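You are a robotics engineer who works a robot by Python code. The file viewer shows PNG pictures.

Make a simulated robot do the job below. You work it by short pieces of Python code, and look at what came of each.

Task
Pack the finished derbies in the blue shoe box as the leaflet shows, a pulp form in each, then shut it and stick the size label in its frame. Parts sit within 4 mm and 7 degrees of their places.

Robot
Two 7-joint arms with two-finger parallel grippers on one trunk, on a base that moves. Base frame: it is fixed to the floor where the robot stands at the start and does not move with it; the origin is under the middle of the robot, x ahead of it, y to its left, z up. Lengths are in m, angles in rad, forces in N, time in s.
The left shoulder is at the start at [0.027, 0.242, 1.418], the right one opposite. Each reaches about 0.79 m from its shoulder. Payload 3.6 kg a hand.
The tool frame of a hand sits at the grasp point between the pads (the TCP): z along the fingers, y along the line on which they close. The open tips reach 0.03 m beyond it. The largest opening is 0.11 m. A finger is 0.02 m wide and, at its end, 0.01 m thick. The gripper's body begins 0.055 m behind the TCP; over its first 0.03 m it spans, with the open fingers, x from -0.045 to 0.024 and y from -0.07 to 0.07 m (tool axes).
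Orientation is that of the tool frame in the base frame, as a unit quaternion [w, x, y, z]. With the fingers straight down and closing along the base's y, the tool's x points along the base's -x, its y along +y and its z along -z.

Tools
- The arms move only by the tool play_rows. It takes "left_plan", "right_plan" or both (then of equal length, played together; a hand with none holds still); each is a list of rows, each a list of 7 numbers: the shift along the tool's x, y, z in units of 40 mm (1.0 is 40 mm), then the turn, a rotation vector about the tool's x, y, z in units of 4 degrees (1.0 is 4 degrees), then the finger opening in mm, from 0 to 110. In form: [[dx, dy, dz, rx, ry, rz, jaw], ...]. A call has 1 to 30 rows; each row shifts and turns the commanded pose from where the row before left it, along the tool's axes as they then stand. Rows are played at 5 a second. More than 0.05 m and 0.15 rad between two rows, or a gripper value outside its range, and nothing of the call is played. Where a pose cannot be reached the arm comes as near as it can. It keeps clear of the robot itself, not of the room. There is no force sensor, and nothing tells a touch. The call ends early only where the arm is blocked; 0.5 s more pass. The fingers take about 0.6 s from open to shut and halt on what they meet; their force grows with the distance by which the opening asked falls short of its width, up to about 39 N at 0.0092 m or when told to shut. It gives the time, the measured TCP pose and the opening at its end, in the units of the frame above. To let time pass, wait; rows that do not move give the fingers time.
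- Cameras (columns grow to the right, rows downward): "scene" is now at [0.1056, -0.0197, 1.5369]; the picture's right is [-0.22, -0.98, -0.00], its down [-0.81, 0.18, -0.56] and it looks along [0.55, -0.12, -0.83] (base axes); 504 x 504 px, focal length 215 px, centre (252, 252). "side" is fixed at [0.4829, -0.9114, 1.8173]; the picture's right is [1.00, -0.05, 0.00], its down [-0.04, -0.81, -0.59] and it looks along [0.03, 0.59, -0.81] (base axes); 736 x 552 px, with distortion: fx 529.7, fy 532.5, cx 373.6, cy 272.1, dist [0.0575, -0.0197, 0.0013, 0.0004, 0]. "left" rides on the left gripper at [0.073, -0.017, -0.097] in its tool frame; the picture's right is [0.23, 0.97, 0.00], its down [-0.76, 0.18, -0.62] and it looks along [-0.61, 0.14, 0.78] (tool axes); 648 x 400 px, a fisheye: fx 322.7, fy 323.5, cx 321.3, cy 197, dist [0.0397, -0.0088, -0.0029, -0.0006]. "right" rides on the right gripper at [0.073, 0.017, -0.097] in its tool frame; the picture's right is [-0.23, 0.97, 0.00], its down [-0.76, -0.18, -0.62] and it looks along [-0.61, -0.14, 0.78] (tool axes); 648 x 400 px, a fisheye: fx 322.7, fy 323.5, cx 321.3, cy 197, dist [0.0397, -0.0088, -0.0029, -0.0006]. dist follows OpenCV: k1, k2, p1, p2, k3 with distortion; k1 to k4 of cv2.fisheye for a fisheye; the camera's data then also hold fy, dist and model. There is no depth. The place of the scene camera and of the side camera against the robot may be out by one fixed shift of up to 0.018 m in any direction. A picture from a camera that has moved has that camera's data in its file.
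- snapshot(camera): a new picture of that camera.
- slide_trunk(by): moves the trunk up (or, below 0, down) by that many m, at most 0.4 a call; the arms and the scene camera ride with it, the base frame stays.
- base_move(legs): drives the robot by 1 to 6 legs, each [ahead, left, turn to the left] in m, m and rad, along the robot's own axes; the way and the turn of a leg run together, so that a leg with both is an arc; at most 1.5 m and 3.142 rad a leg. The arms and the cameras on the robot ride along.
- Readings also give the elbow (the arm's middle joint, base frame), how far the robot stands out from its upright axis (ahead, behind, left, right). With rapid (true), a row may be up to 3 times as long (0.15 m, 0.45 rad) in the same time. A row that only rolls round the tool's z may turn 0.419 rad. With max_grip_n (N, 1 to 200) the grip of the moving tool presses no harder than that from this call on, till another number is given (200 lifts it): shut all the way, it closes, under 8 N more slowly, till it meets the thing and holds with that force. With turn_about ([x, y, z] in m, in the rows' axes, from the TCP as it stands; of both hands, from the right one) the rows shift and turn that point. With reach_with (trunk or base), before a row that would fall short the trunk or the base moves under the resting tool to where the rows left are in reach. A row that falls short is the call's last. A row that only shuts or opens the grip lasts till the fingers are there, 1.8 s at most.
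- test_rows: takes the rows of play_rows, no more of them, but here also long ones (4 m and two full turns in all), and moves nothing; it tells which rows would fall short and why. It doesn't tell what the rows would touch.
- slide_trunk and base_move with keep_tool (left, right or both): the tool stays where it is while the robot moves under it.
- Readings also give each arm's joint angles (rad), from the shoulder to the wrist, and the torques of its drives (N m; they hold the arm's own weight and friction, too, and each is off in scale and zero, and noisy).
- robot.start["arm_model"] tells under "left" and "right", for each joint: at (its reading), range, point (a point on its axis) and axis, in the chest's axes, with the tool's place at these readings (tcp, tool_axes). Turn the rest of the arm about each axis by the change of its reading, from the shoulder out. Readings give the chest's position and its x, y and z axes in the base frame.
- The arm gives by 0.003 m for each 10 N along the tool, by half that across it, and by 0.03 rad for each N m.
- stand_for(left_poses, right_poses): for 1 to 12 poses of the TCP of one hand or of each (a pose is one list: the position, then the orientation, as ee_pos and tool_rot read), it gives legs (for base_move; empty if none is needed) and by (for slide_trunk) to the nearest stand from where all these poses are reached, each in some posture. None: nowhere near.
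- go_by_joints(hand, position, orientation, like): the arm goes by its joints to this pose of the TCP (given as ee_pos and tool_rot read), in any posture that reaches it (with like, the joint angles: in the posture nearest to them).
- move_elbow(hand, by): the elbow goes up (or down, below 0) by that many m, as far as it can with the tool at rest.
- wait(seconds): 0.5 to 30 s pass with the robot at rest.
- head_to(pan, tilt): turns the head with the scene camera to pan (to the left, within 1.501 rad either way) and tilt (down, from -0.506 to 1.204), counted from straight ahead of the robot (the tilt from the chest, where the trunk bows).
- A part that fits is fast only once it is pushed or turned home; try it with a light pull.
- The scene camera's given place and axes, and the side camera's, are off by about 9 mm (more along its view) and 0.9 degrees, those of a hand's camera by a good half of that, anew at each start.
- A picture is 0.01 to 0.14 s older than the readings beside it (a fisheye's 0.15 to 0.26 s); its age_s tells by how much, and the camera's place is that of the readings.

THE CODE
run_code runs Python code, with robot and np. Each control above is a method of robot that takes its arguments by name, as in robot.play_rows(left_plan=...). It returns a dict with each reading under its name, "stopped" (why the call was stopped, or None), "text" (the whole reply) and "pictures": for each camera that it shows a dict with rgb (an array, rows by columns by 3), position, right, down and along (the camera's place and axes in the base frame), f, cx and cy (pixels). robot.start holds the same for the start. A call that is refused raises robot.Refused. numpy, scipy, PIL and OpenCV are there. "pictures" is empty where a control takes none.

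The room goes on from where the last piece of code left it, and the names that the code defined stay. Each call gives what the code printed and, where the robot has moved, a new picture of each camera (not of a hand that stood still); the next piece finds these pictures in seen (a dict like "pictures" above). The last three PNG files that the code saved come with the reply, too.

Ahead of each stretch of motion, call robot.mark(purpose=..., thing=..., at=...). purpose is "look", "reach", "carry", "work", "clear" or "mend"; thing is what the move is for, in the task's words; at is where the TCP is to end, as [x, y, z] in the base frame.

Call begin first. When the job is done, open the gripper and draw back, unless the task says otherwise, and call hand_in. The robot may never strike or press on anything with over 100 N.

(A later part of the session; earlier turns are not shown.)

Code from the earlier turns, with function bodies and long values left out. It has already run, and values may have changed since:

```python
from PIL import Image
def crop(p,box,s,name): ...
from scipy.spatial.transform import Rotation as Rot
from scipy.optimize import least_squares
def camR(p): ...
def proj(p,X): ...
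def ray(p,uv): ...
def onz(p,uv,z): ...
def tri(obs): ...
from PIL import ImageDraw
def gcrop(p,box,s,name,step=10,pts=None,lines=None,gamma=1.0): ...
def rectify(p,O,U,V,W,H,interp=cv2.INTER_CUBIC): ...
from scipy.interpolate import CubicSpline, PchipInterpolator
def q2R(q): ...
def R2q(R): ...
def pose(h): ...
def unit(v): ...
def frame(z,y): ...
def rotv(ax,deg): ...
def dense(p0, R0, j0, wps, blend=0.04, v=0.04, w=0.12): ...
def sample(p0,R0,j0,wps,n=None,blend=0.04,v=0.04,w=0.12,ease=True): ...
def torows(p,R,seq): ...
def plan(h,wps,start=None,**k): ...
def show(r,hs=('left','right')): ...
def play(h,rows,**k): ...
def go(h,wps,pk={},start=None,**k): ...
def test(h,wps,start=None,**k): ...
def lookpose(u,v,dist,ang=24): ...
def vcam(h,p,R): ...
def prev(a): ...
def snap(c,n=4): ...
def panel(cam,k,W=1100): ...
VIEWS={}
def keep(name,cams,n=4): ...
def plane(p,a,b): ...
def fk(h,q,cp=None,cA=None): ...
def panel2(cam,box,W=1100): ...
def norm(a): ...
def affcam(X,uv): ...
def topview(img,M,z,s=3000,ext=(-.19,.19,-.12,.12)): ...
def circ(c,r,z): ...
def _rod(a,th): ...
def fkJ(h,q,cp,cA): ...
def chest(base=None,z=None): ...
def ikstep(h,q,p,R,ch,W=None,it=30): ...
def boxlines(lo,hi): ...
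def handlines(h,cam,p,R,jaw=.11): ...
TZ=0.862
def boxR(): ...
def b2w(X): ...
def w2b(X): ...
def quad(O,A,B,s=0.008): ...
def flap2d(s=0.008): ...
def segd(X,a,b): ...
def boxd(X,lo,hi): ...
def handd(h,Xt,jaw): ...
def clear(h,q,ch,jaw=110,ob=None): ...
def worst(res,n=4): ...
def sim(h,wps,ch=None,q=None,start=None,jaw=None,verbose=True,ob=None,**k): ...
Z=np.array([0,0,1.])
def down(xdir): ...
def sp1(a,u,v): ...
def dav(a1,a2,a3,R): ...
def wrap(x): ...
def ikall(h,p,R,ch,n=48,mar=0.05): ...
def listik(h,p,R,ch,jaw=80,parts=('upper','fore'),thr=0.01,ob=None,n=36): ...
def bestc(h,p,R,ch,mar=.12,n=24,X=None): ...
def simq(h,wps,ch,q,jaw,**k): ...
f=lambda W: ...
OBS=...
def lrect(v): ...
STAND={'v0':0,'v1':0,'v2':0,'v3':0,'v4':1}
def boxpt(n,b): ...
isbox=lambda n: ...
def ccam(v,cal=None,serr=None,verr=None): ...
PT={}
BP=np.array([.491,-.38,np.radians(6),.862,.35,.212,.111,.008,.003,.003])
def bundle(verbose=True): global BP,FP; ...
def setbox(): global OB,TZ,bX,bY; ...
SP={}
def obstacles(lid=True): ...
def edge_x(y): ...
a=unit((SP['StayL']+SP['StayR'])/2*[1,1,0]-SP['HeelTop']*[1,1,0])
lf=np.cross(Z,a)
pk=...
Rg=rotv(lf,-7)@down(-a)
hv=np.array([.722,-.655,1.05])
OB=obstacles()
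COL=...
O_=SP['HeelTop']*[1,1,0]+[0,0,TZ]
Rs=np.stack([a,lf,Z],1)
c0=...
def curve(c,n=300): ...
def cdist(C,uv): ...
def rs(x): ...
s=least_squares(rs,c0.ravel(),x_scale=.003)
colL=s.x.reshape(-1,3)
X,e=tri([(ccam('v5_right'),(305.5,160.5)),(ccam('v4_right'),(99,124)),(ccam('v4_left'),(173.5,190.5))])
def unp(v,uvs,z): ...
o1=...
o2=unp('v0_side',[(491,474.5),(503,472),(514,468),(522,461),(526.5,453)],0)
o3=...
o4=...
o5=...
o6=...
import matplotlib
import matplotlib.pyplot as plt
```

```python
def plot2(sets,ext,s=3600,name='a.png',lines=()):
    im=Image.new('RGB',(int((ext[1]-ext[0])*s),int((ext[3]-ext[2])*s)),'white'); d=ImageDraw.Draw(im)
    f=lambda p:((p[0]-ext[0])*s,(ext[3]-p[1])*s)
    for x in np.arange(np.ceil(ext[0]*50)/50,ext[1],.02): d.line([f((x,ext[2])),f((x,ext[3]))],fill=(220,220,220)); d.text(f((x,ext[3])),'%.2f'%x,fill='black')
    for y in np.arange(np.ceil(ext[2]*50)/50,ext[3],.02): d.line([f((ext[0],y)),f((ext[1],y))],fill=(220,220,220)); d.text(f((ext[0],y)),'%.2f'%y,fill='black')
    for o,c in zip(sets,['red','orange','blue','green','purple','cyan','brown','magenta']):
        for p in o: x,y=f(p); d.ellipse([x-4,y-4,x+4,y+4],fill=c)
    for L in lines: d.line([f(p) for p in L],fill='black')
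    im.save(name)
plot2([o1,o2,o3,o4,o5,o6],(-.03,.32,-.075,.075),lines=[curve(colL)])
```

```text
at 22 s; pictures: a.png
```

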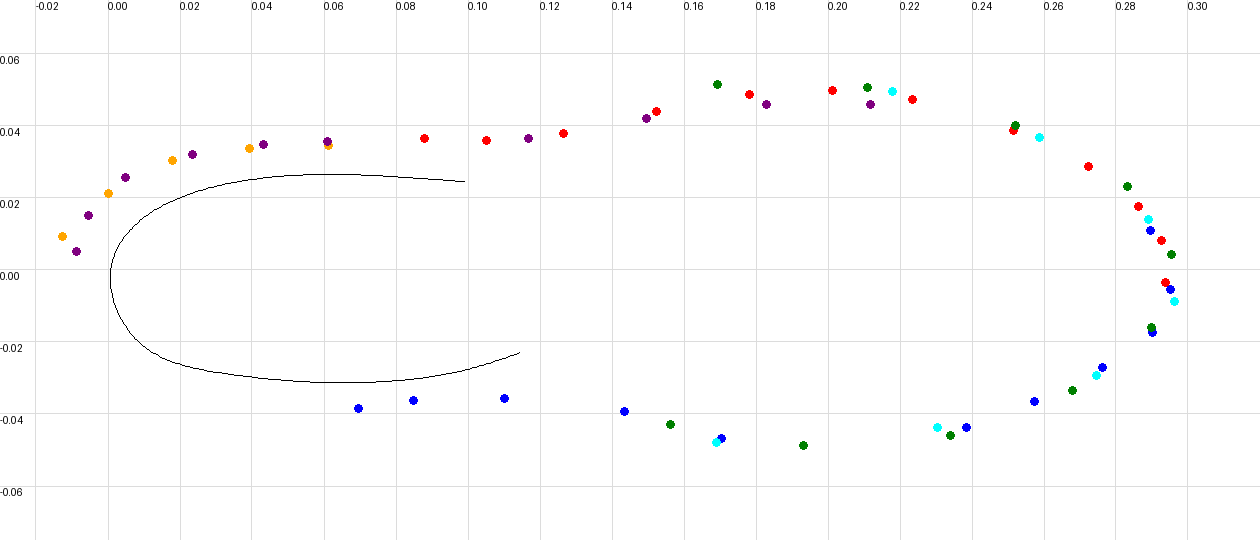

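```python
LTL=PT['LeafTL']; U=(PT['LeafTR']-PT['LeafTL']+PT['LeafFR']-PT['LeafFL'])/2; V=(PT['LeafFL']-PT['LeafTL']+PT['LeafFR']-PT['LeafTR'])/2
# best plane from the matched patches
pp=np.array([v for k,v in PT.items() if k[0]=='p' or k in('LeafTL','LeafTR','LeafFL','LeafFR')]); m=pp.mean(0); n=np.linalg.svd(pp-m)[2][2]; print((pp-m)@n)
LTL=LTL-n*((LTL-m)@n); U=U-n*(U@n); V=V-n*(V@n); V=V-unit(U)*(V@unit(U)); print(np.linalg.norm(U),np.linalg.norm(V))
PN5=norm(panel2(ccam('v2_left'),(.045,.225,.42,.69),1200)); gcrop(PN5,(0,0,1200,PN5.shape[0]),1,'a.png',step=50)
PN2=norm(panel2(ccam('v2_left'),(.28,.46,.215,.415),1200)); gcrop(PN2,(0,0,1200,PN2.shape[0]),1,'b.png',step=50)
PN3=norm(panel2(ccam('v1_left'),(.52,.70,.215,.415),1200)); gcrop(PN3,(0,0,1200,PN3.shape[0]),1,'c.png',step=50)
```

```text
[ 0.0009  0.0011 -0.002  -0.0019 -0.0019  0.0009  0.0003 -0.0024 -0.0053
  0.0007  0.0013  0.0005  0.0079]
0.42006095922172837 0.30153280421424616
at 22 s; pictures: a.png, b.png, c.png
```

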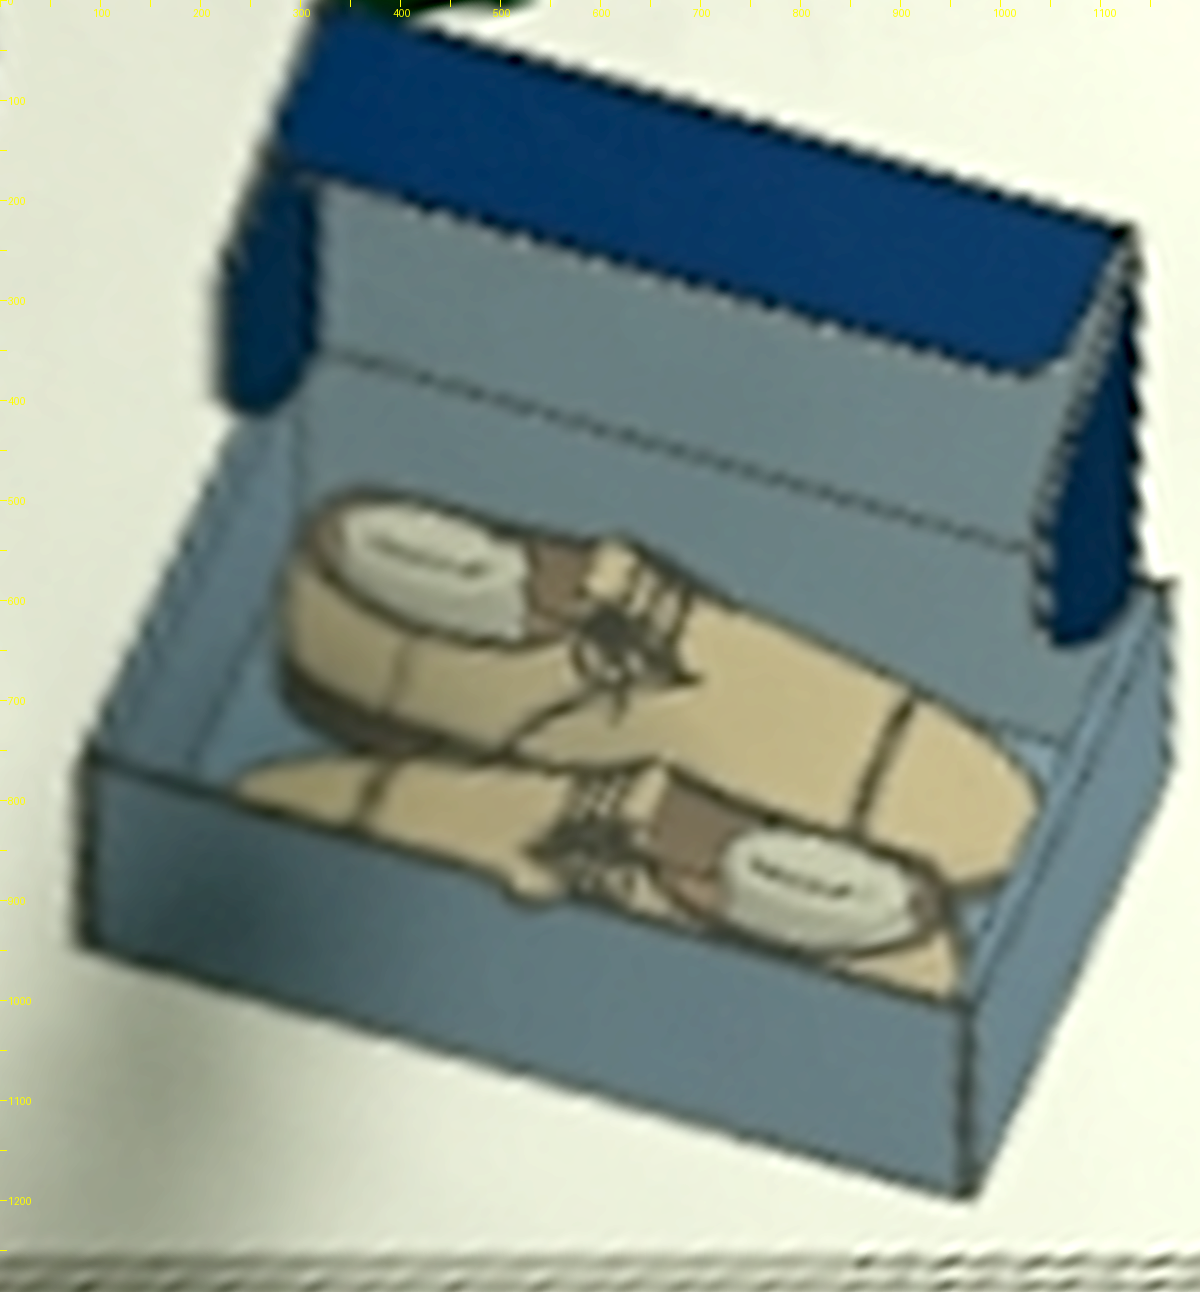

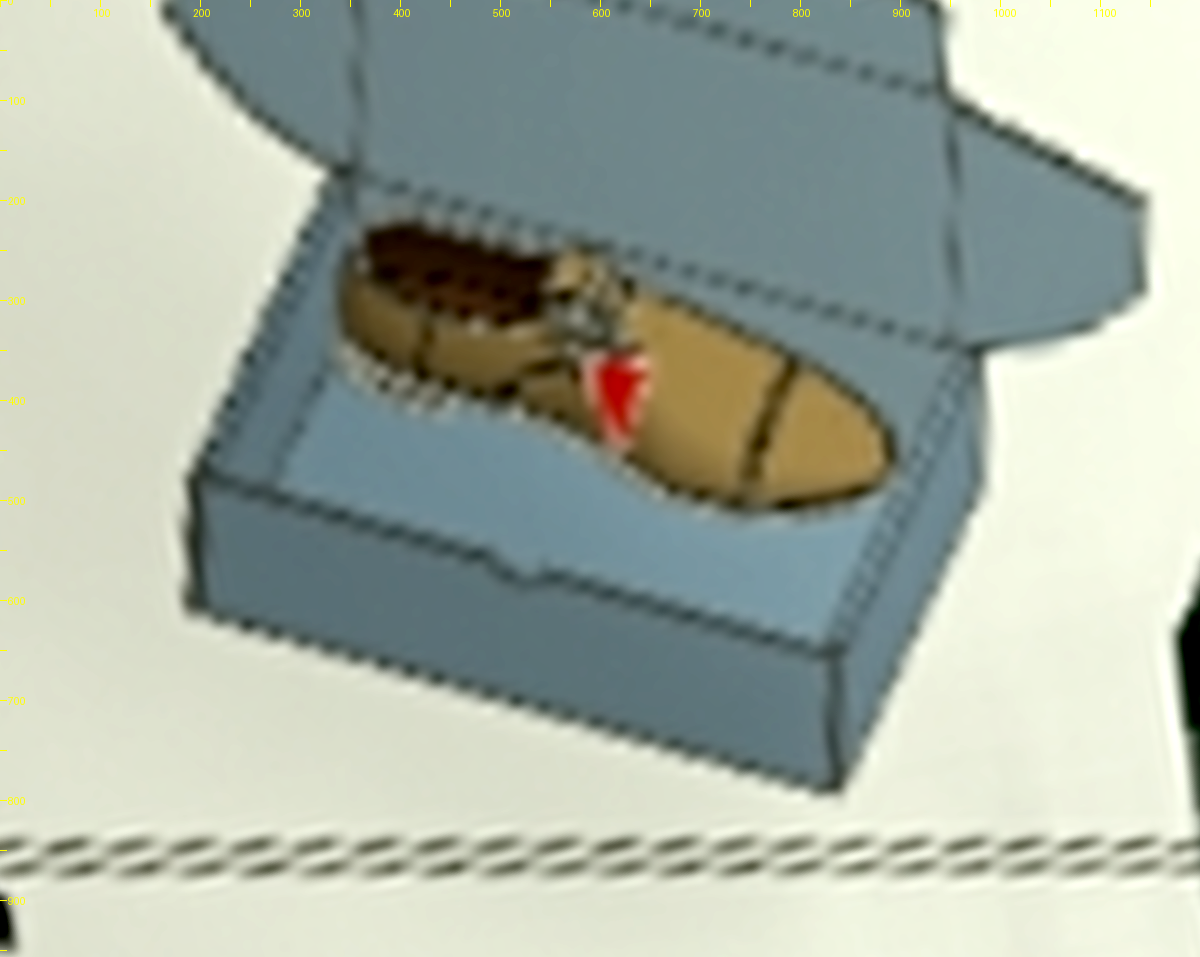

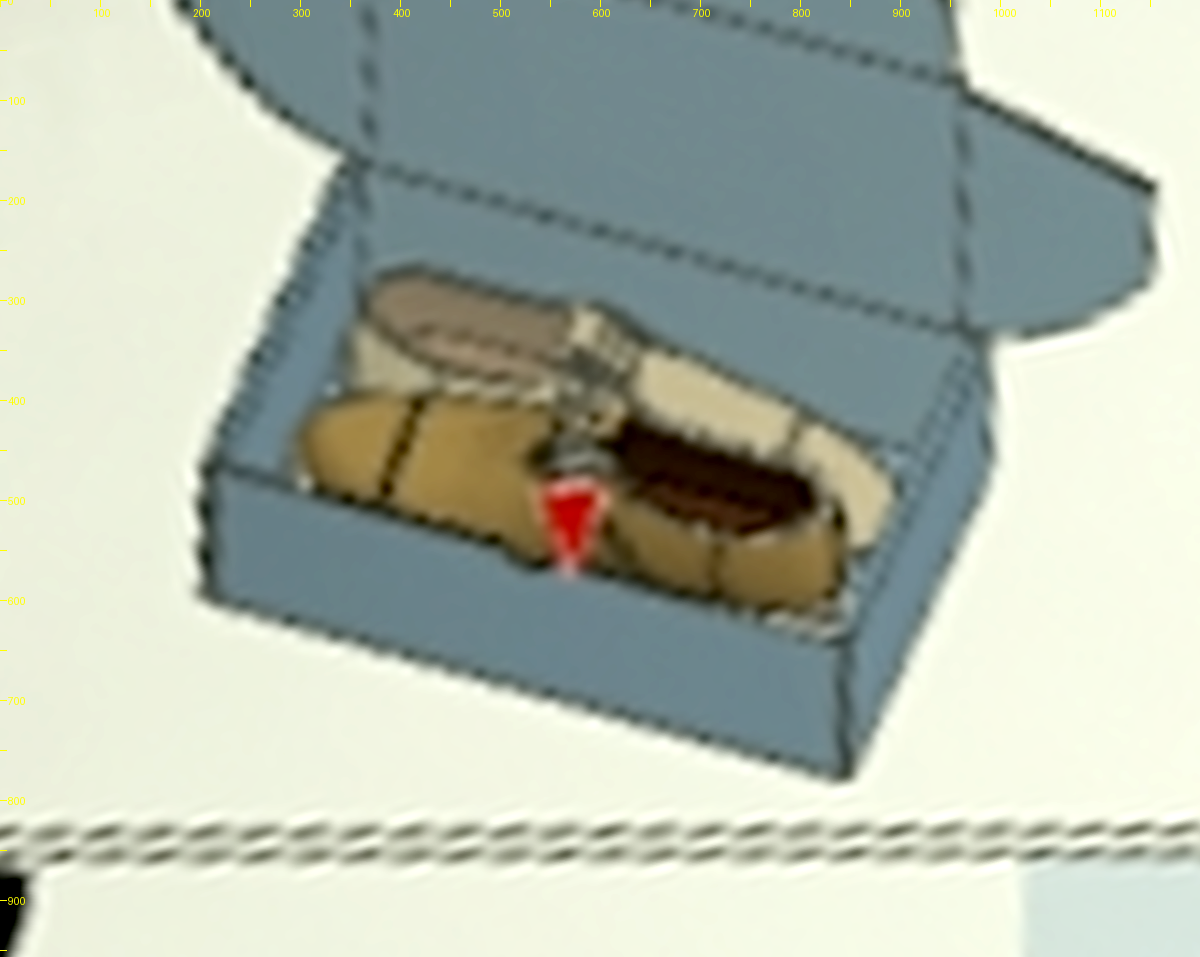

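```python
L_,W_,H_=BP[4:7]; hx,hy=L_/2,W_/2
def ortho(x):
    s,az,el,ro,u0,v0,asp,sk=x
    M=s*np.array([[np.cos(az),np.sin(az),0],[np.sin(az)*np.sin(el),-np.cos(az)*np.sin(el),-np.cos(el)]])
    M=np.array([[1+asp,sk-ro],[sk+ro,1-asp]])@M; return np.c_[M,[u0,v0]]
def op(M,X): return np.atleast_2d(X)@M[:,:3].T+M[:,3]
CN={'FLT':(-hx,-hy,H_),'FLO':(-hx,-hy,0),'FRT':(hx,-hy,H_),'FRO':(hx,-hy,0),'BRT':(hx,hy,H_),'BRO':(hx,hy,0),'BLT':(-hx,hy,H_)}
def fitpan(o,lines=()):
    def f(x):
        M=ortho(x); r=[(op(M,[CN[k] for k in o])-np.array(list(o.values()))).ravel()/3,[x[6]/.01,x[7]/.01]]
        for A,B,uv in lines: r.append(cdist(op(M,[A,B]),uv)/3)
        return np.concatenate(r)
    s=least_squares(f,[2500,.35,.87,0,600,800,0,0],x_scale=[100,.01,.01,.01,5,5,.01,.01]); print(s.x[0],np.degrees(s.x[1:4]),s.x[6:],(s.fun*3).round(0)); return ortho(s.x)
M5=fitpan(dict(FLT=(86,756),FLO=(84,945),FRT=(966,1008),FRO=(967,1198),BRT=(1170,587),BRO=(1172,770)),[((-hx,hy-.003,H_),(hx,hy-.003,H_),[(330,352),(1030,550)]),((-hx,hy-.0035,.003),(hx,hy-.0035,.003),[(995,724),(1058,745)]),((-hx+.0105,-hy,.003),(-hx+.0105,hy,.003),[(188,765),(262,625)])])
M2=fitpan(dict(FLT=(194,478),FLO=(192,608),FRT=(836,655),FRO=(838,790),BRT=(982,350),BRO=(984,482),BLT=(335,170)))
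M3=fitpan(dict(FLT=(207,464),FLO=(205,597),FRT=(846,643),FRO=(846,778),BRT=(992,338),BRO=(994,465),BLT=(348,156)))
sole=np.array([(.06,.0352,0),(.04,.034,0),(.02,.031,0),(.002,.023,0),(-.007,.011,0),(-.01,-.001,0),(-.007,-.013,0),(.002,-.025,0),(.02,-.034,0),(.04,-.0375,0),(.06,-.0385,0),(.062,-.0385,.014),(.085,-.0368,.013),(.11,-.036,.009),(.143,-.0397,.003),(.17,-.047,0),(.2,-.0495,0),(.235,-.045,.001),(.258,-.0375,.003),(.276,-.028,.004),(.29,-.0165,.006),(.2955,-.003,.008),(.29,.012,.007),(.273,.0285,.005),(.252,.039,.003),(.223,.0475,.001),(.2,.05,0),(.178,.0485,0),(.152,.0435,.002),(.127,.038,.006),(.105,.036,.011),(.088,.036,.014),(.062,.0355,.014)])
KP={'tR':np.array([.1113,-.017,.1039]),'tL':np.array([.1113,.015,.1039]),'sL':np.array([.1605,.0182,.074]),'sR':np.array([.1605,-.0195,.074]),'lL':np.array([.1328,.0356,.0582]),'lR':np.array([.1328,-.037,.0582])}
def place(X,x,mir=1,z=.003):
    X=np.atleast_2d(X)*[1,mir,1]; return (X-[.143,0,0])@_rod(Z,x[2]).T+[x[0],x[1],z]
colB=[(540,539),(480,518),(420,498),(375,495),(335,507),(310,535),(312,565),(335,592),(375,620),(430,639),(490,646)]
colF=[(730,803),(800,826),(870,848),(920,870),(944,900),(935,930),(895,950),(840,960),(790,955),(720,925)]
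FIT={}
for mir in(1,-1):
    near,far=('R','L') if mir==1 else('L','R')
    def fb(x):
        return np.r_[cdist(op(M5,place(curve(colL),x,mir)),colB),(op(M5,place([KP['t'+far],KP['s'+near],KP['l'+near]],x,mir))-[(607,539),(700,682),(616,720)]).ravel()*.6,cdist(op(M5,place(sole,x,mir)),[(279,685),(300,722),(345,748),(1040,812),(990,884)])]
    s=least_squares(fb,[0,.05,0],x_scale=.01); print('back',mir,s.x[:2],np.degrees(s.x[2]),s.fun.round(0),np.sqrt((s.fun**2).mean())); FIT['b',mir]=s.x
    def ff(x):
        return np.r_[cdist(op(M5,place(curve(colL),x,mir)),colF),(op(M5,place([KP['t'+near],KP['s'+far]],x,mir))-[(660,762),(525,853)]).ravel()*.6]
    s=least_squares(ff,[0,-.05,np.pi],x_scale=.01); print('front',mir,s.x[:2],np.degrees(s.x[2]),s.fun.round(0),np.sqrt((s.fun**2).mean())); FIT['f',mir]=s.x
Ls=[op(M5,place(c,FIT[k,m],m)) for c in(curve(colL),sole) for k,m in(('b',1),('f',-1))]+[op(M5,b) for b in boxlines((-hx,-hy,0),(hx,hy,H_))]
gcrop(PN5,(50,400,1200,1220),1,'a.png',step=50,lines=Ls)
```

```text
2674.7190178333713 [20.5548 51.8226 -0.1721] [-0.0027 -0.0073] [-3.  0. -2. -2.  2.  2.  0. -1.  0. -2. -2.  2. -1. -2.  1. -1. -1.  2.
 -6.  1.]
1930.6315715466428 [20.8317 52.2653 -0.8381] [ 0.0047 -0.0041] [-2. -1.  1.  1.  1.  1.  0. -1. -1. -0. -1.  0.  1. -0.  1. -1.]
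1927.7649358506458 [20.8751 52.6349 -0.8214] [ 0.0019 -0.0064] [-2.  1.  1. -1.  1.  2.  2. -2. -1. -2. -2.  3.  2. -0.  1. -2.]
back 1 [-0.0024  0.0505] 0.9157056218998089 [ 1. -3. -6. -4.  4.  4.  1.  0. -3.  4. 10. -3. -7. -3. -2. -4.  1.  4.
  8.  6. -4. -1.] 4.577231860963288
front 1 [ 0.0016 -0.0475] 178.35510005088562 [-2. -6. -2.  2. -1. -4. -1. -5. -4.  5. 13.  3. -1. -3.] 4.662963059776201
back -1 [-0.0018  0.0465] 1.2250698986920145 [ 4.  8.  9.  2. -5. -3.  4.  5.  7.  2. -4. -3. -4. -4.  2. -5.  4. -1.
 -4. -3.  5.  1.] 4.500974929946624
front -1 [ 0.0013 -0.0452] 180.17562574479066 [  3.  -0.  -4.  -2.   0.   5.  -1.   3.   0. -12.  12.   1.  -0.  -4.] 5.077295925162701
at 22 s; pictures: a.png
```

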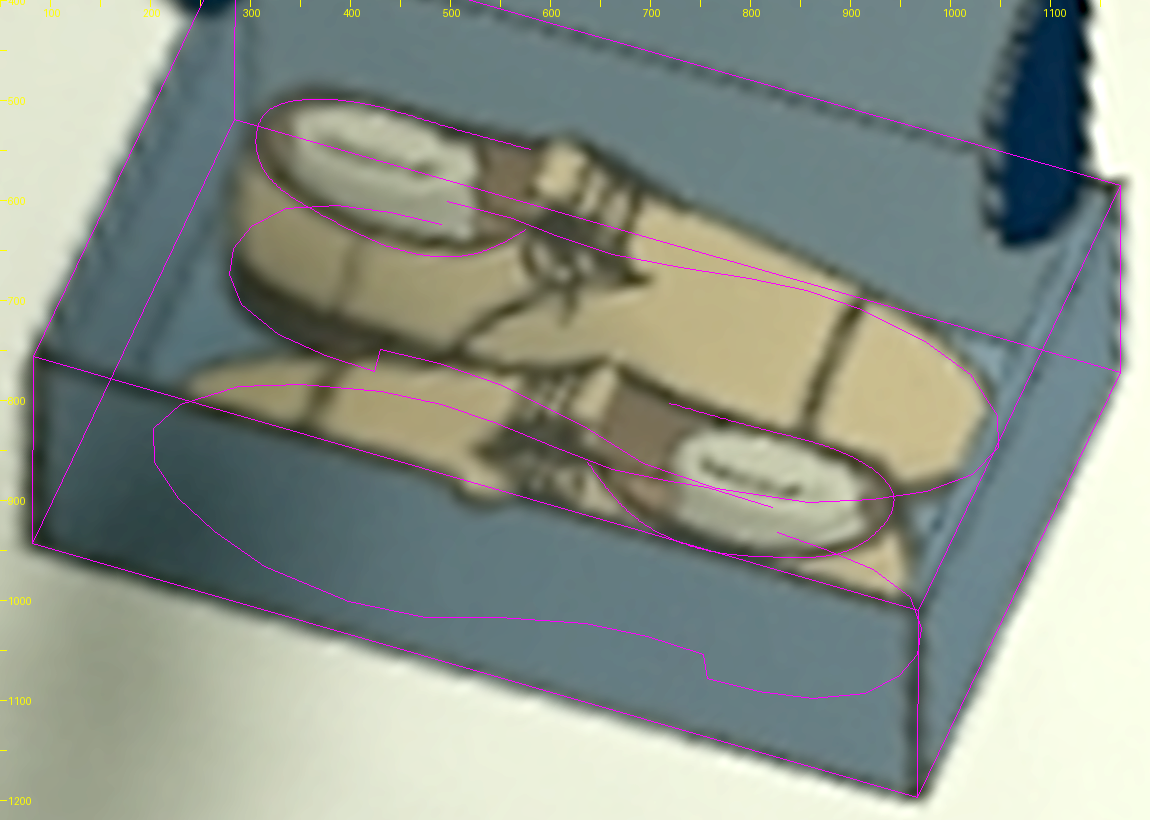

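```python
pk=O_+Rs@[.08,-.0015,.053]
wp=[(pk-Rg[:,2]*.075,Rg,100),(pk,Rg,96)]
sim('right',wp,v=.03)
robot.mark(purpose='reach',thing='left derby',at=pk.tolist())
r=go('right',wp,v=.03)
STAND['v6']=1; keep('v6',('right','scene','side','left')); print(pk)
v=VIEWS['v0_left']; c=ccam('v0_left')
for uv in((80,219),(535,283),(38,287),(560,348)):
    d=v['tR'].T@ray(c,uv); o=v['tR'].T@(c['position']-v['tp']); print(o+d*(0.024-o[0])/d[0])
```

```text
7 rows err 0.0000 lim 0.25 dq 0.09 q [ 0.72  0.45 -1.08  1.04 -2.61  1.54  0.44] elbow [ 0.565 -0.839  1.209] [('fore-lid', 0.009, 6), ('wrist-lid', 0.018, 6), ('fing-table', 0.022, 6), ('body-lid', 0.022, 4), ('flange-lid', 0.034, 6)]
t 23.7 stopped: None base [0.1891, -0.6513, 0.54] chest [0.1948, -0.6465, 1.4227]
right [0.6905, -0.6227, 0.9023] [0.005, 0.996, 0.061, -0.065] open 0.0957 elbow [0.5687, -0.8368, 1.2173] q [0.764, 0.461, -1.178, 1.018, -2.517, 1.494, 0.48] tq [12.55, 2.84, 4.21, 3.59, 0.02, 0.01, 0.09]
[ 0.6927 -0.6233  0.9049]
[ 0.024  -0.0514 -0.0587]
[ 0.024   0.0534 -0.0577]
[ 0.024  -0.0511 -0.0758]
[ 0.024   0.0516 -0.0765]
at 24 s; pictures: scene, right, side
```

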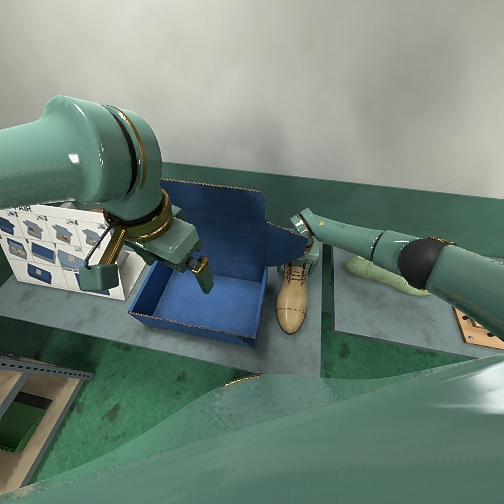

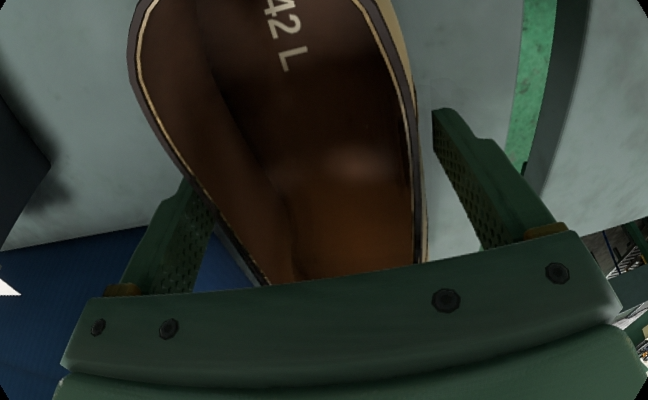

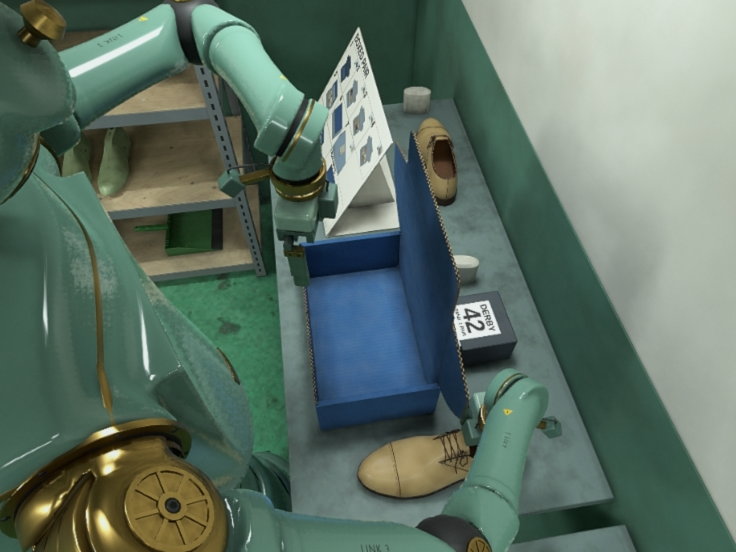

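```python
robot.mark(purpose='reach',thing='left derby',at=pose('right')[0].tolist())
r=play('right',[[0,0,0,0,0,0,45]])
STAND['v7']=1; keep('v7',('right','scene','side','left'))
G0=pose('right')
c=ccam('v7_right'); gcrop(VIEWS['v7_right'],(100,0,520,300),2.5,'a.png',gamma=.7,lines=[proj(c,curve(colL)@Rs.T+O_)])
c=ccam('v6_right'); gcrop(VIEWS['v6_right'],(100,0,520,300),2.5,'b.png',gamma=.7,lines=[proj(c,curve(colL)@Rs.T+O_)])
```

```text
t 24.3 stopped: None base [0.1891, -0.6513, 0.54] chest [0.1951, -0.6466, 1.4227]
right [0.6923, -0.6243, 0.9034] [0.006, 0.996, 0.061, -0.064] open 0.0706 elbow [0.5701, -0.8355, 1.216] q [0.766, 0.461, -1.18, 1.018, -2.517, 1.496, 0.478] tq [12.88, 1.91, 4.61, 4.05, 0.26, -0.1, 0.15]
at 24 s; pictures: scene, right, side, a.png, b.png
```

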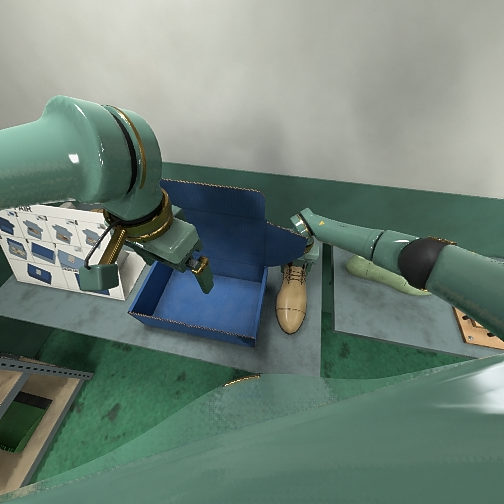

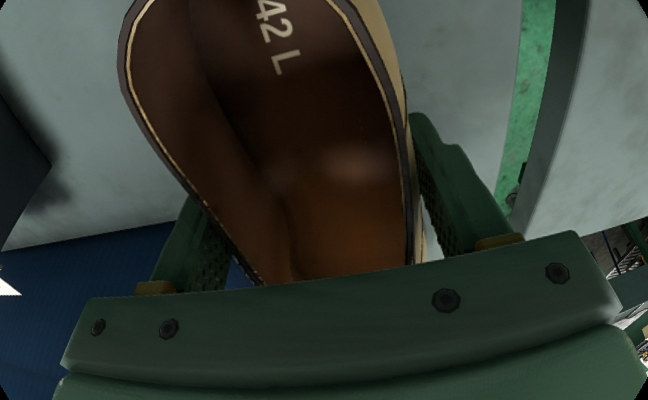

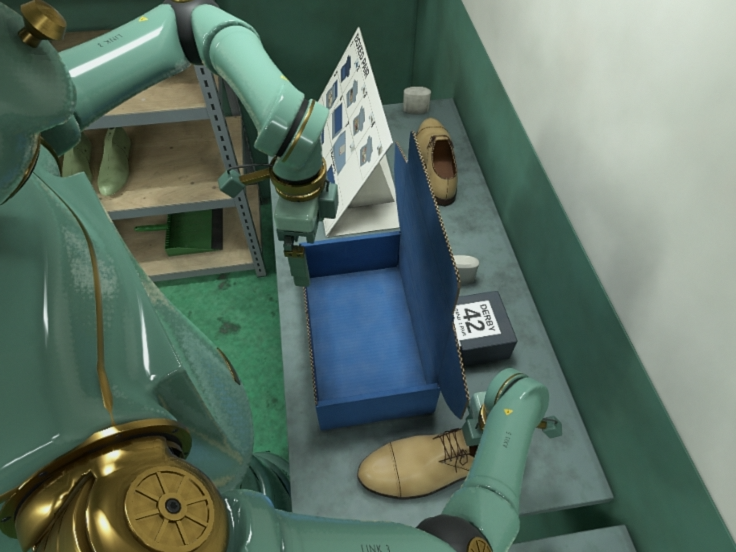

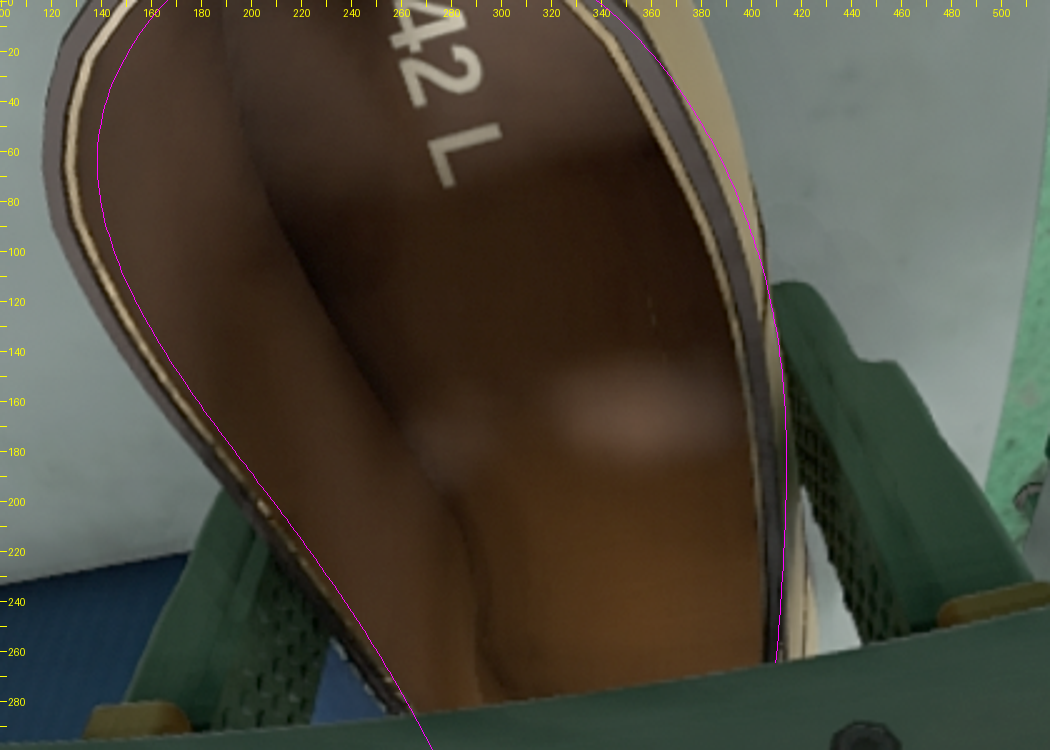

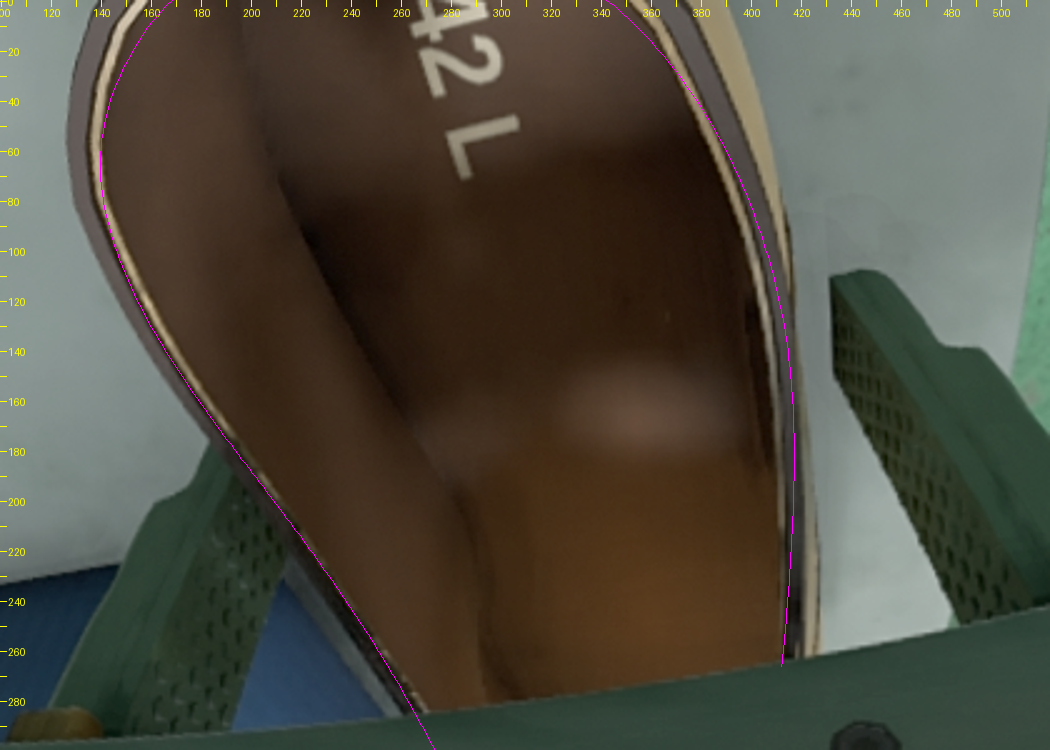

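```python
def shoecloud():
    S=np.vstack([sole,sole*[1,1,0]+[0,0,.03],curve(colL,30),list(KP.values()),[(x,y,z) for x,z,w in((.135,.09,.02),(.16,.075,.02),(.19,.058,.025),(.23,.045,.02),(.27,.035,.012)) for y in(-w,0,w)]]); return S
SC=shoecloud()
HELD={'right':(SC@Rs.T+O_-G0[0])@G0[1]}
from scipy.spatial import cKDTree
def heldclear(h,seq,ob=None):
    res={}
    for n,X in (ob or OB).items():
        T=cKDTree(X); d=[T.query(HELD[h]@R.T+p)[0].min() for p,R,_ in seq]; res[n]=(round(float(min(d)),3),int(np.argmin(d)))
    return res
p0,R0=pose('right')
wp=[(p0+[0,-.005,.03],None),([.695,-.745,.975],None),([.695,-.79,1.13],None)]
q,e,m,W=sim('right',wp,v=.03,blend=[.012,.05]); print(heldclear('right',sample(p0,R0,45,wp,v=.03,blend=[.012,.05])))
robot.mark(purpose='carry',thing='left derby',at=wp[-1][0])
r=go('right',wp,v=.03,blend=[.012,.05])
STAND['v8']=1; keep('v8',('right','scene','side','left'))
p,R=pose('right'); Tm=lambda X:((X@Rs.T+O_-G0[0])@G0[1])@R.T+p
for c_,n,bx_,s_ in(('side','a.png',(330,400,640,552),3.5),('scene','b.png',(280,170,440,340),6)):
    c=ccam('v8_'+c_); gcrop(VIEWS['v8_'+c_],bx_,s_,n,lines=[proj(c,Tm(curve(colL))),proj(c,Tm(sole))])
```

```text
12 rows err 0.0000 lim 0.34 dq 0.13 q [ 0.88  1.23 -1.06  1.88 -2.33  1.89  0.41] elbow [ 0.574 -1.034  1.351] [('fore-lid', 0.013, 0), ('wrist-lid', 0.019, 0), ('body-lid', 0.021, 1), ('flange-lid', 0.033, 1), ('fing-table', 0.034, 0)]
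{'lid': (0.044, 1), 'box': (0.046, 0), 'leaf': (0.488, 0), 'wall': (0.127, 0), 'post': (1.095, 0), 'table': (0.015, 0)}
t 27.8 stopped: None base [0.1891, -0.6513, 0.54] chest [0.1938, -0.6467, 1.4225]
right [0.6939, -0.7911, 1.1276] [0.001, 0.996, 0.061, -0.062] open 0.0692 elbow [0.5712, -1.0349, 1.3557] q [0.881, 1.241, -1.07, 1.881, -2.311, 1.857, 0.419] tq [9.77, 7.37, 7.6, 1.97, 0.4, 0.26, 0.03]
at 28 s; pictures: scene, right, side, a.png, b.png
```

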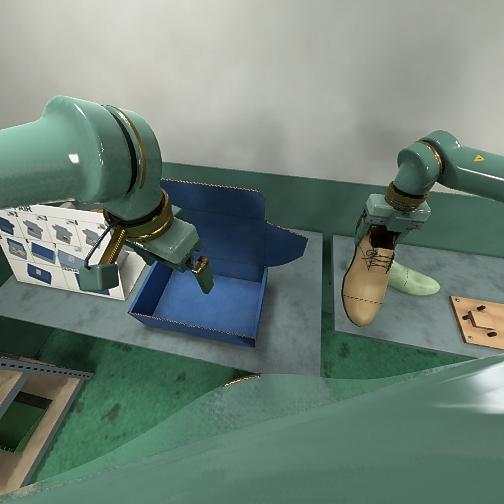

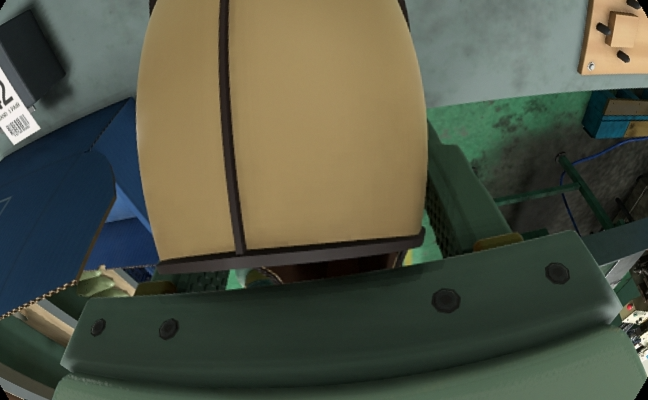

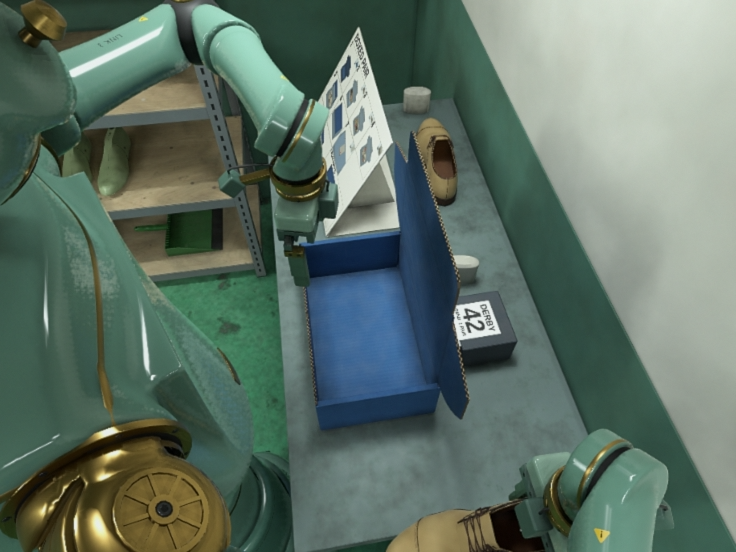

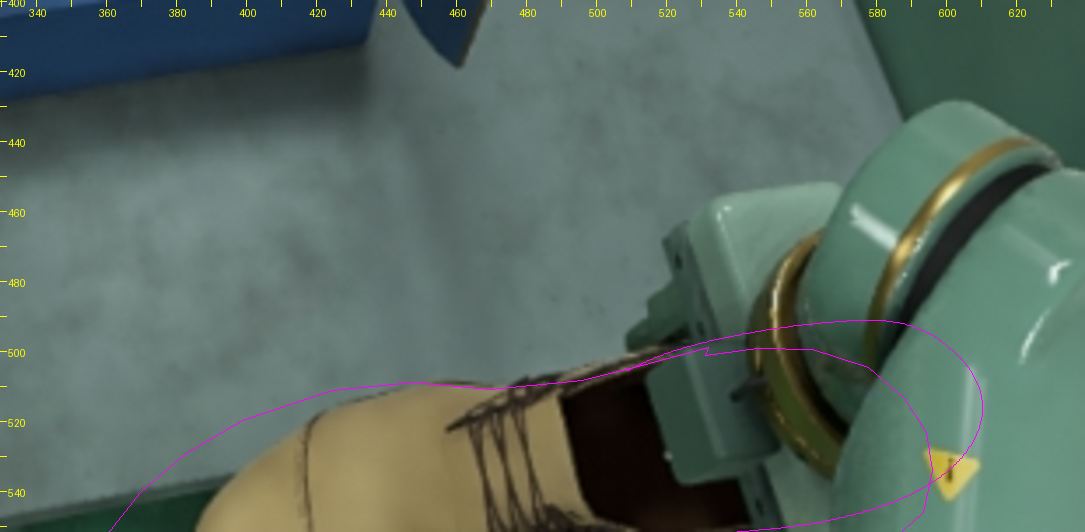

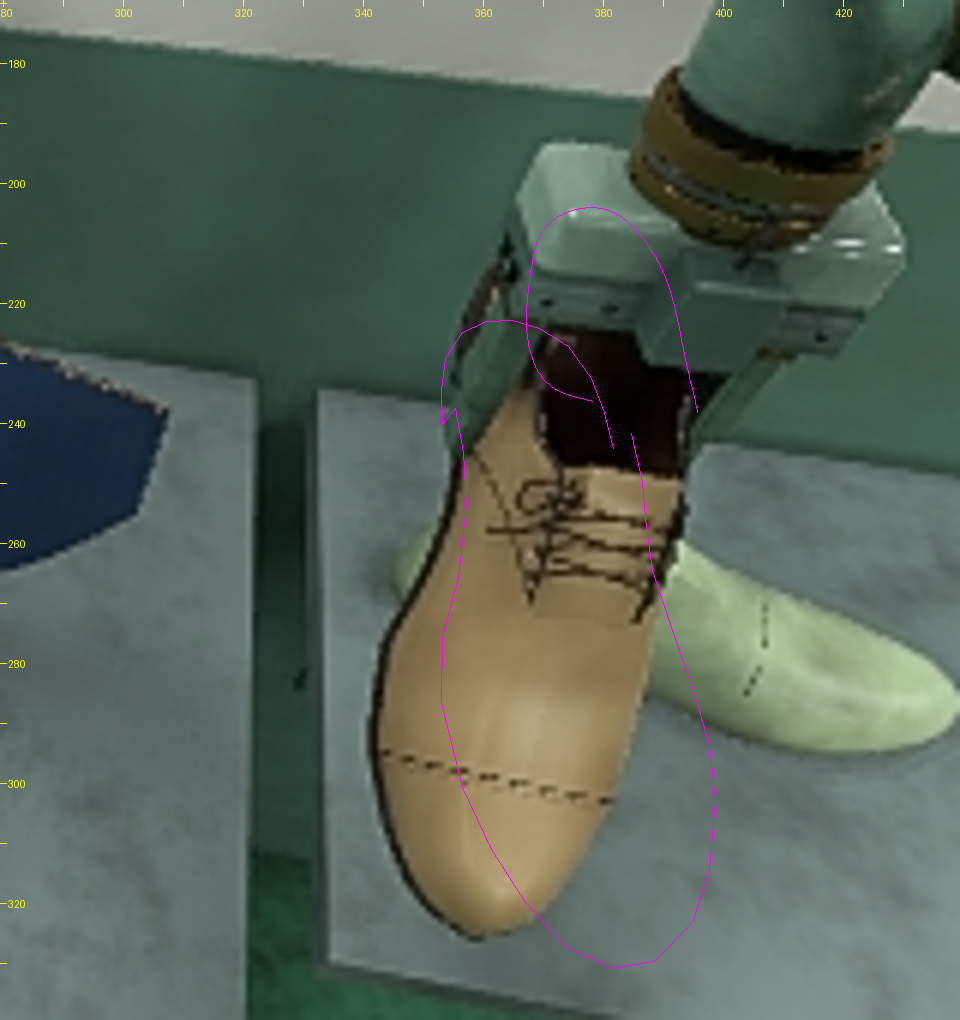

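```python
KP['heel']=np.array([.0003,-.0007,.0819]); KP['toe']=np.array([.2955,-.003,.008])
def fitshoe(pts,curves,x0=None,R0=None,p0=None,mir=1,prior=None):
    # pts: [(view,key or xyz,uv)], curves: [(view,model curve,uvs)]; returns origin and axes of the shoe
    cams={v:ccam(v) for v,*_ in pts+curves}; m=np.array([1,mir,1])
    def T(x): return p0+x[:3],R0@Rot.from_rotvec(x[3:]).as_matrix()
    def f(x):
        p,R=T(x); r=[]
        for v,k,uv in pts: r.append(proj(cams[v],(KP[k] if isinstance(k,str) else np.array(k))*m@R.T+p)[0]-uv)
        for v,C,uv in curves: r.append(cdist(proj(cams[v],C*m@R.T+p),uv))
        if prior is not None: r.append(prior(p,R))
        return np.concatenate(r)
    s=least_squares(f,np.zeros(6),x_scale=.01,loss='soft_l1'); print('res',s.fun.round(1)); return T(s.x)
p,R=pose('right')
Rs0=R@G0[1].T@Rs@rotv([0,1,0],28); ps0=p-Rs0@[.08,0,.04]
pts=[('v8_scene','tR',(373.5,247)),('v8_scene','tL',(393.3,249)),('v8_scene','sR',(368,270)),('v8_scene','sL',(385,273)),('v8_scene','lR',(360.3,257.7)),('v8_side','tR',(489,511.5)),('v8_side','sR',(457,522))]
cv=[('v8_scene',sole,[(353,258),(344,275),(341,291),(343,306),(350,320),(358,326)])]
ps,Rsh=fitshoe(pts,cv,R0=Rs0,p0=ps0)
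print(ps,Rsh,'pitch',np.degrees(np.arcsin(-Rsh[2,0])),'roll',np.degrees(np.arcsin(Rsh[2,1])),'yaw',np.degrees(np.arctan2(-Rsh[1,0],-Rsh[0,0])))
print('tcp in shoe',(p-ps)@Rsh,'tips',(p+R[:,2]*.03-ps)@Rsh,'heel top in tool',(ps+Rsh@KP['heel']-p)@R)
def ov(v,bx_,s_,n,ps,Rsh,mir=1,extra=(),gamma=1):
    c=ccam(v); m=np.array([1,mir,1]); return gcrop(VIEWS[v],bx_,s_,n,lines=[proj(c,X*m@Rsh.T+ps) for X in(curve(colL),sole)]+[proj(c,e) for e in extra],pts=proj(c,np.array(list(KP.values()))*m@Rsh.T+ps),gamma=gamma)
ov('v8_scene',(320,170,440,340),6,'a.png',ps,Rsh); ov('v8_right',(0,0,648,400),1.7,'b.png',ps,Rsh)
q=snap('right'); print(np.abs(q['rgb'].astype(float)-VIEWS['v8_right']['rgb']).mean())
```

```text
res [ 3.9  0.1 -0.2  0.9 -0.4 -0.1  0.1  0.3 -1.3 -0.1  0.3 -0.  -0.  -0.4
 -1.   0.7  1.2  0.6 -0.5  0.2]
[ 0.7825 -0.7869  1.109 ] [[-0.8992  0.0507 -0.4345]
 [-0.053  -0.9986 -0.0067]
 [-0.4342  0.017   0.9007]] pitch 25.735237672604907 roll 0.9726834931997324 yaw 3.375082209674546
tcp in shoe [0.0718 0.     0.0552] tips [ 0.0881 -0.0004  0.03  ] heel top in tool [ 0.0456  0.0018 -0.0612]
4.875213477366255
at 28 s; pictures: a.png, b.png
```

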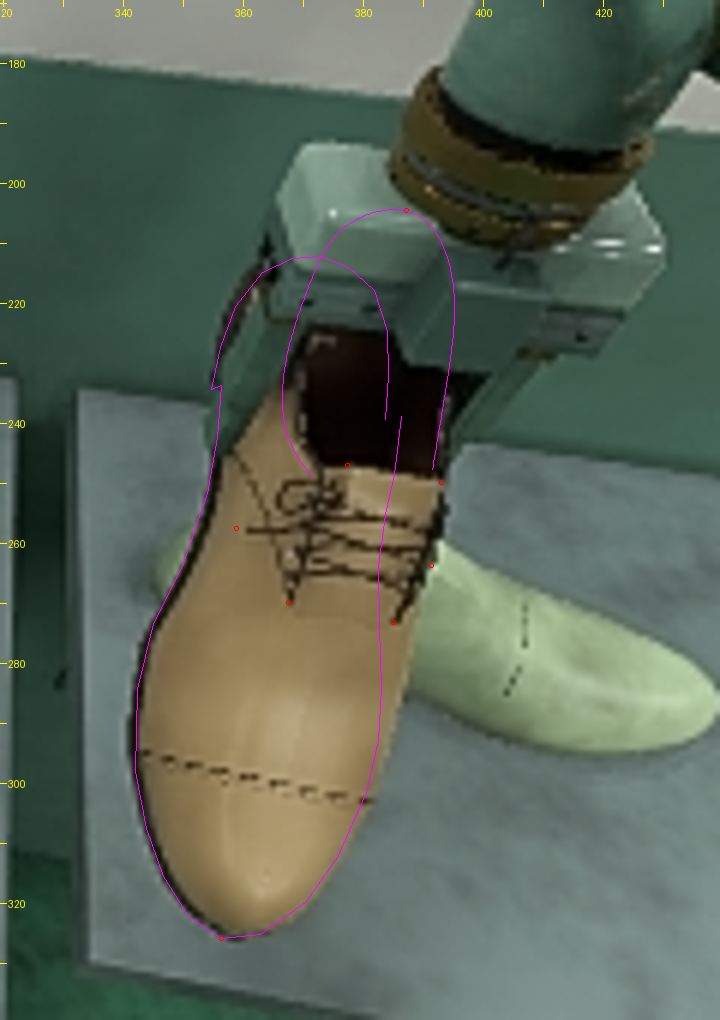

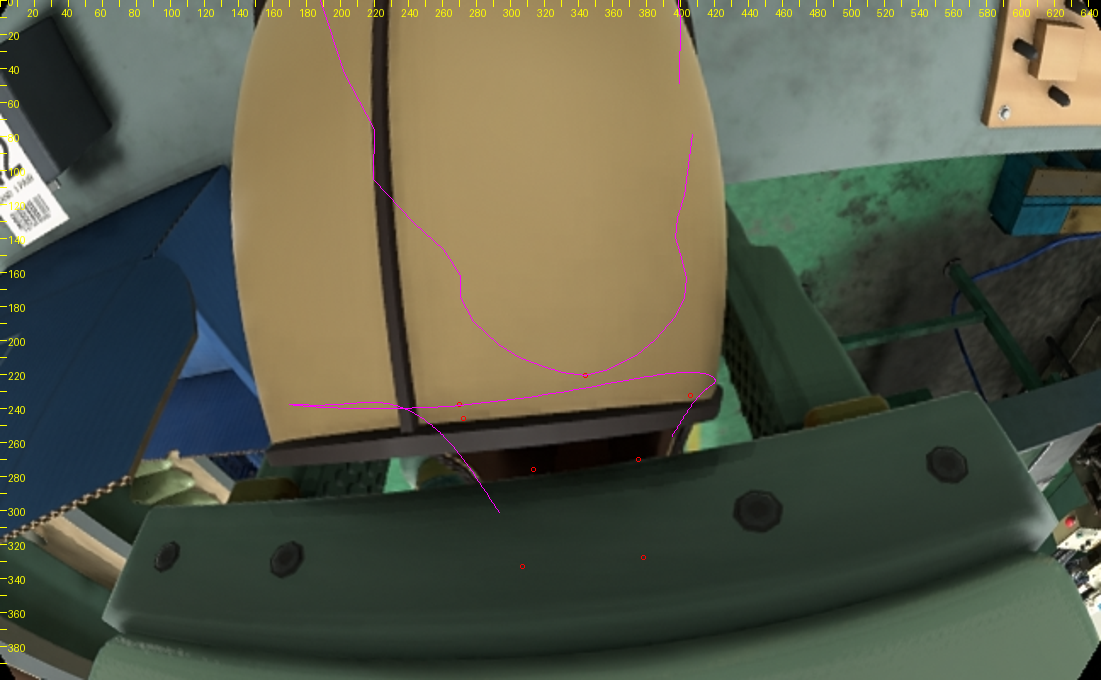

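```python
q2=snap('right',2)
Image.fromarray(np.vstack([VIEWS['v8_right']['rgb'][150:330],q['rgb'][150:330],q2['rgb'][150:330]])).resize((1296,1080)).save('a.png')
r=robot.snapshot(camera='scene'); print(r['text'])
for im in(VIEWS['v8_right']['rgb'],q['rgb'],q2['rgb']): print(im[230:280,300,0])
```

```text
taken
[153 152 151 151 150 149 148 148 145 143 140 141 141 141 129  77  22  16
  18  18  19  50  67  76  75  74  73  74  74  75  75  76  73  55  12   8
  11  12  13  14  14  14  15  16  17  17  18  19  19  18]
[145 143 143 142 142 140 139 139 137 135 133 133 133 133 122  72  20  15
  16  16  17  46  64  71  69  69  70  70  70  70  71  72  69  50  12   7
   9  11  12  12  13  13  14  14  15  16  16  17  18  16]
[138 138 137 136 136 134 133 132 131 129 127 128 127 127 116  68  18  13
  15  14  16  44  60  67  67  66  66  67  66  66  67  67  65  48  10   7
   8  10  11  12  12  12  12  14  14  14  15  16  15  16]
at 28 s; pictures: a.png
```

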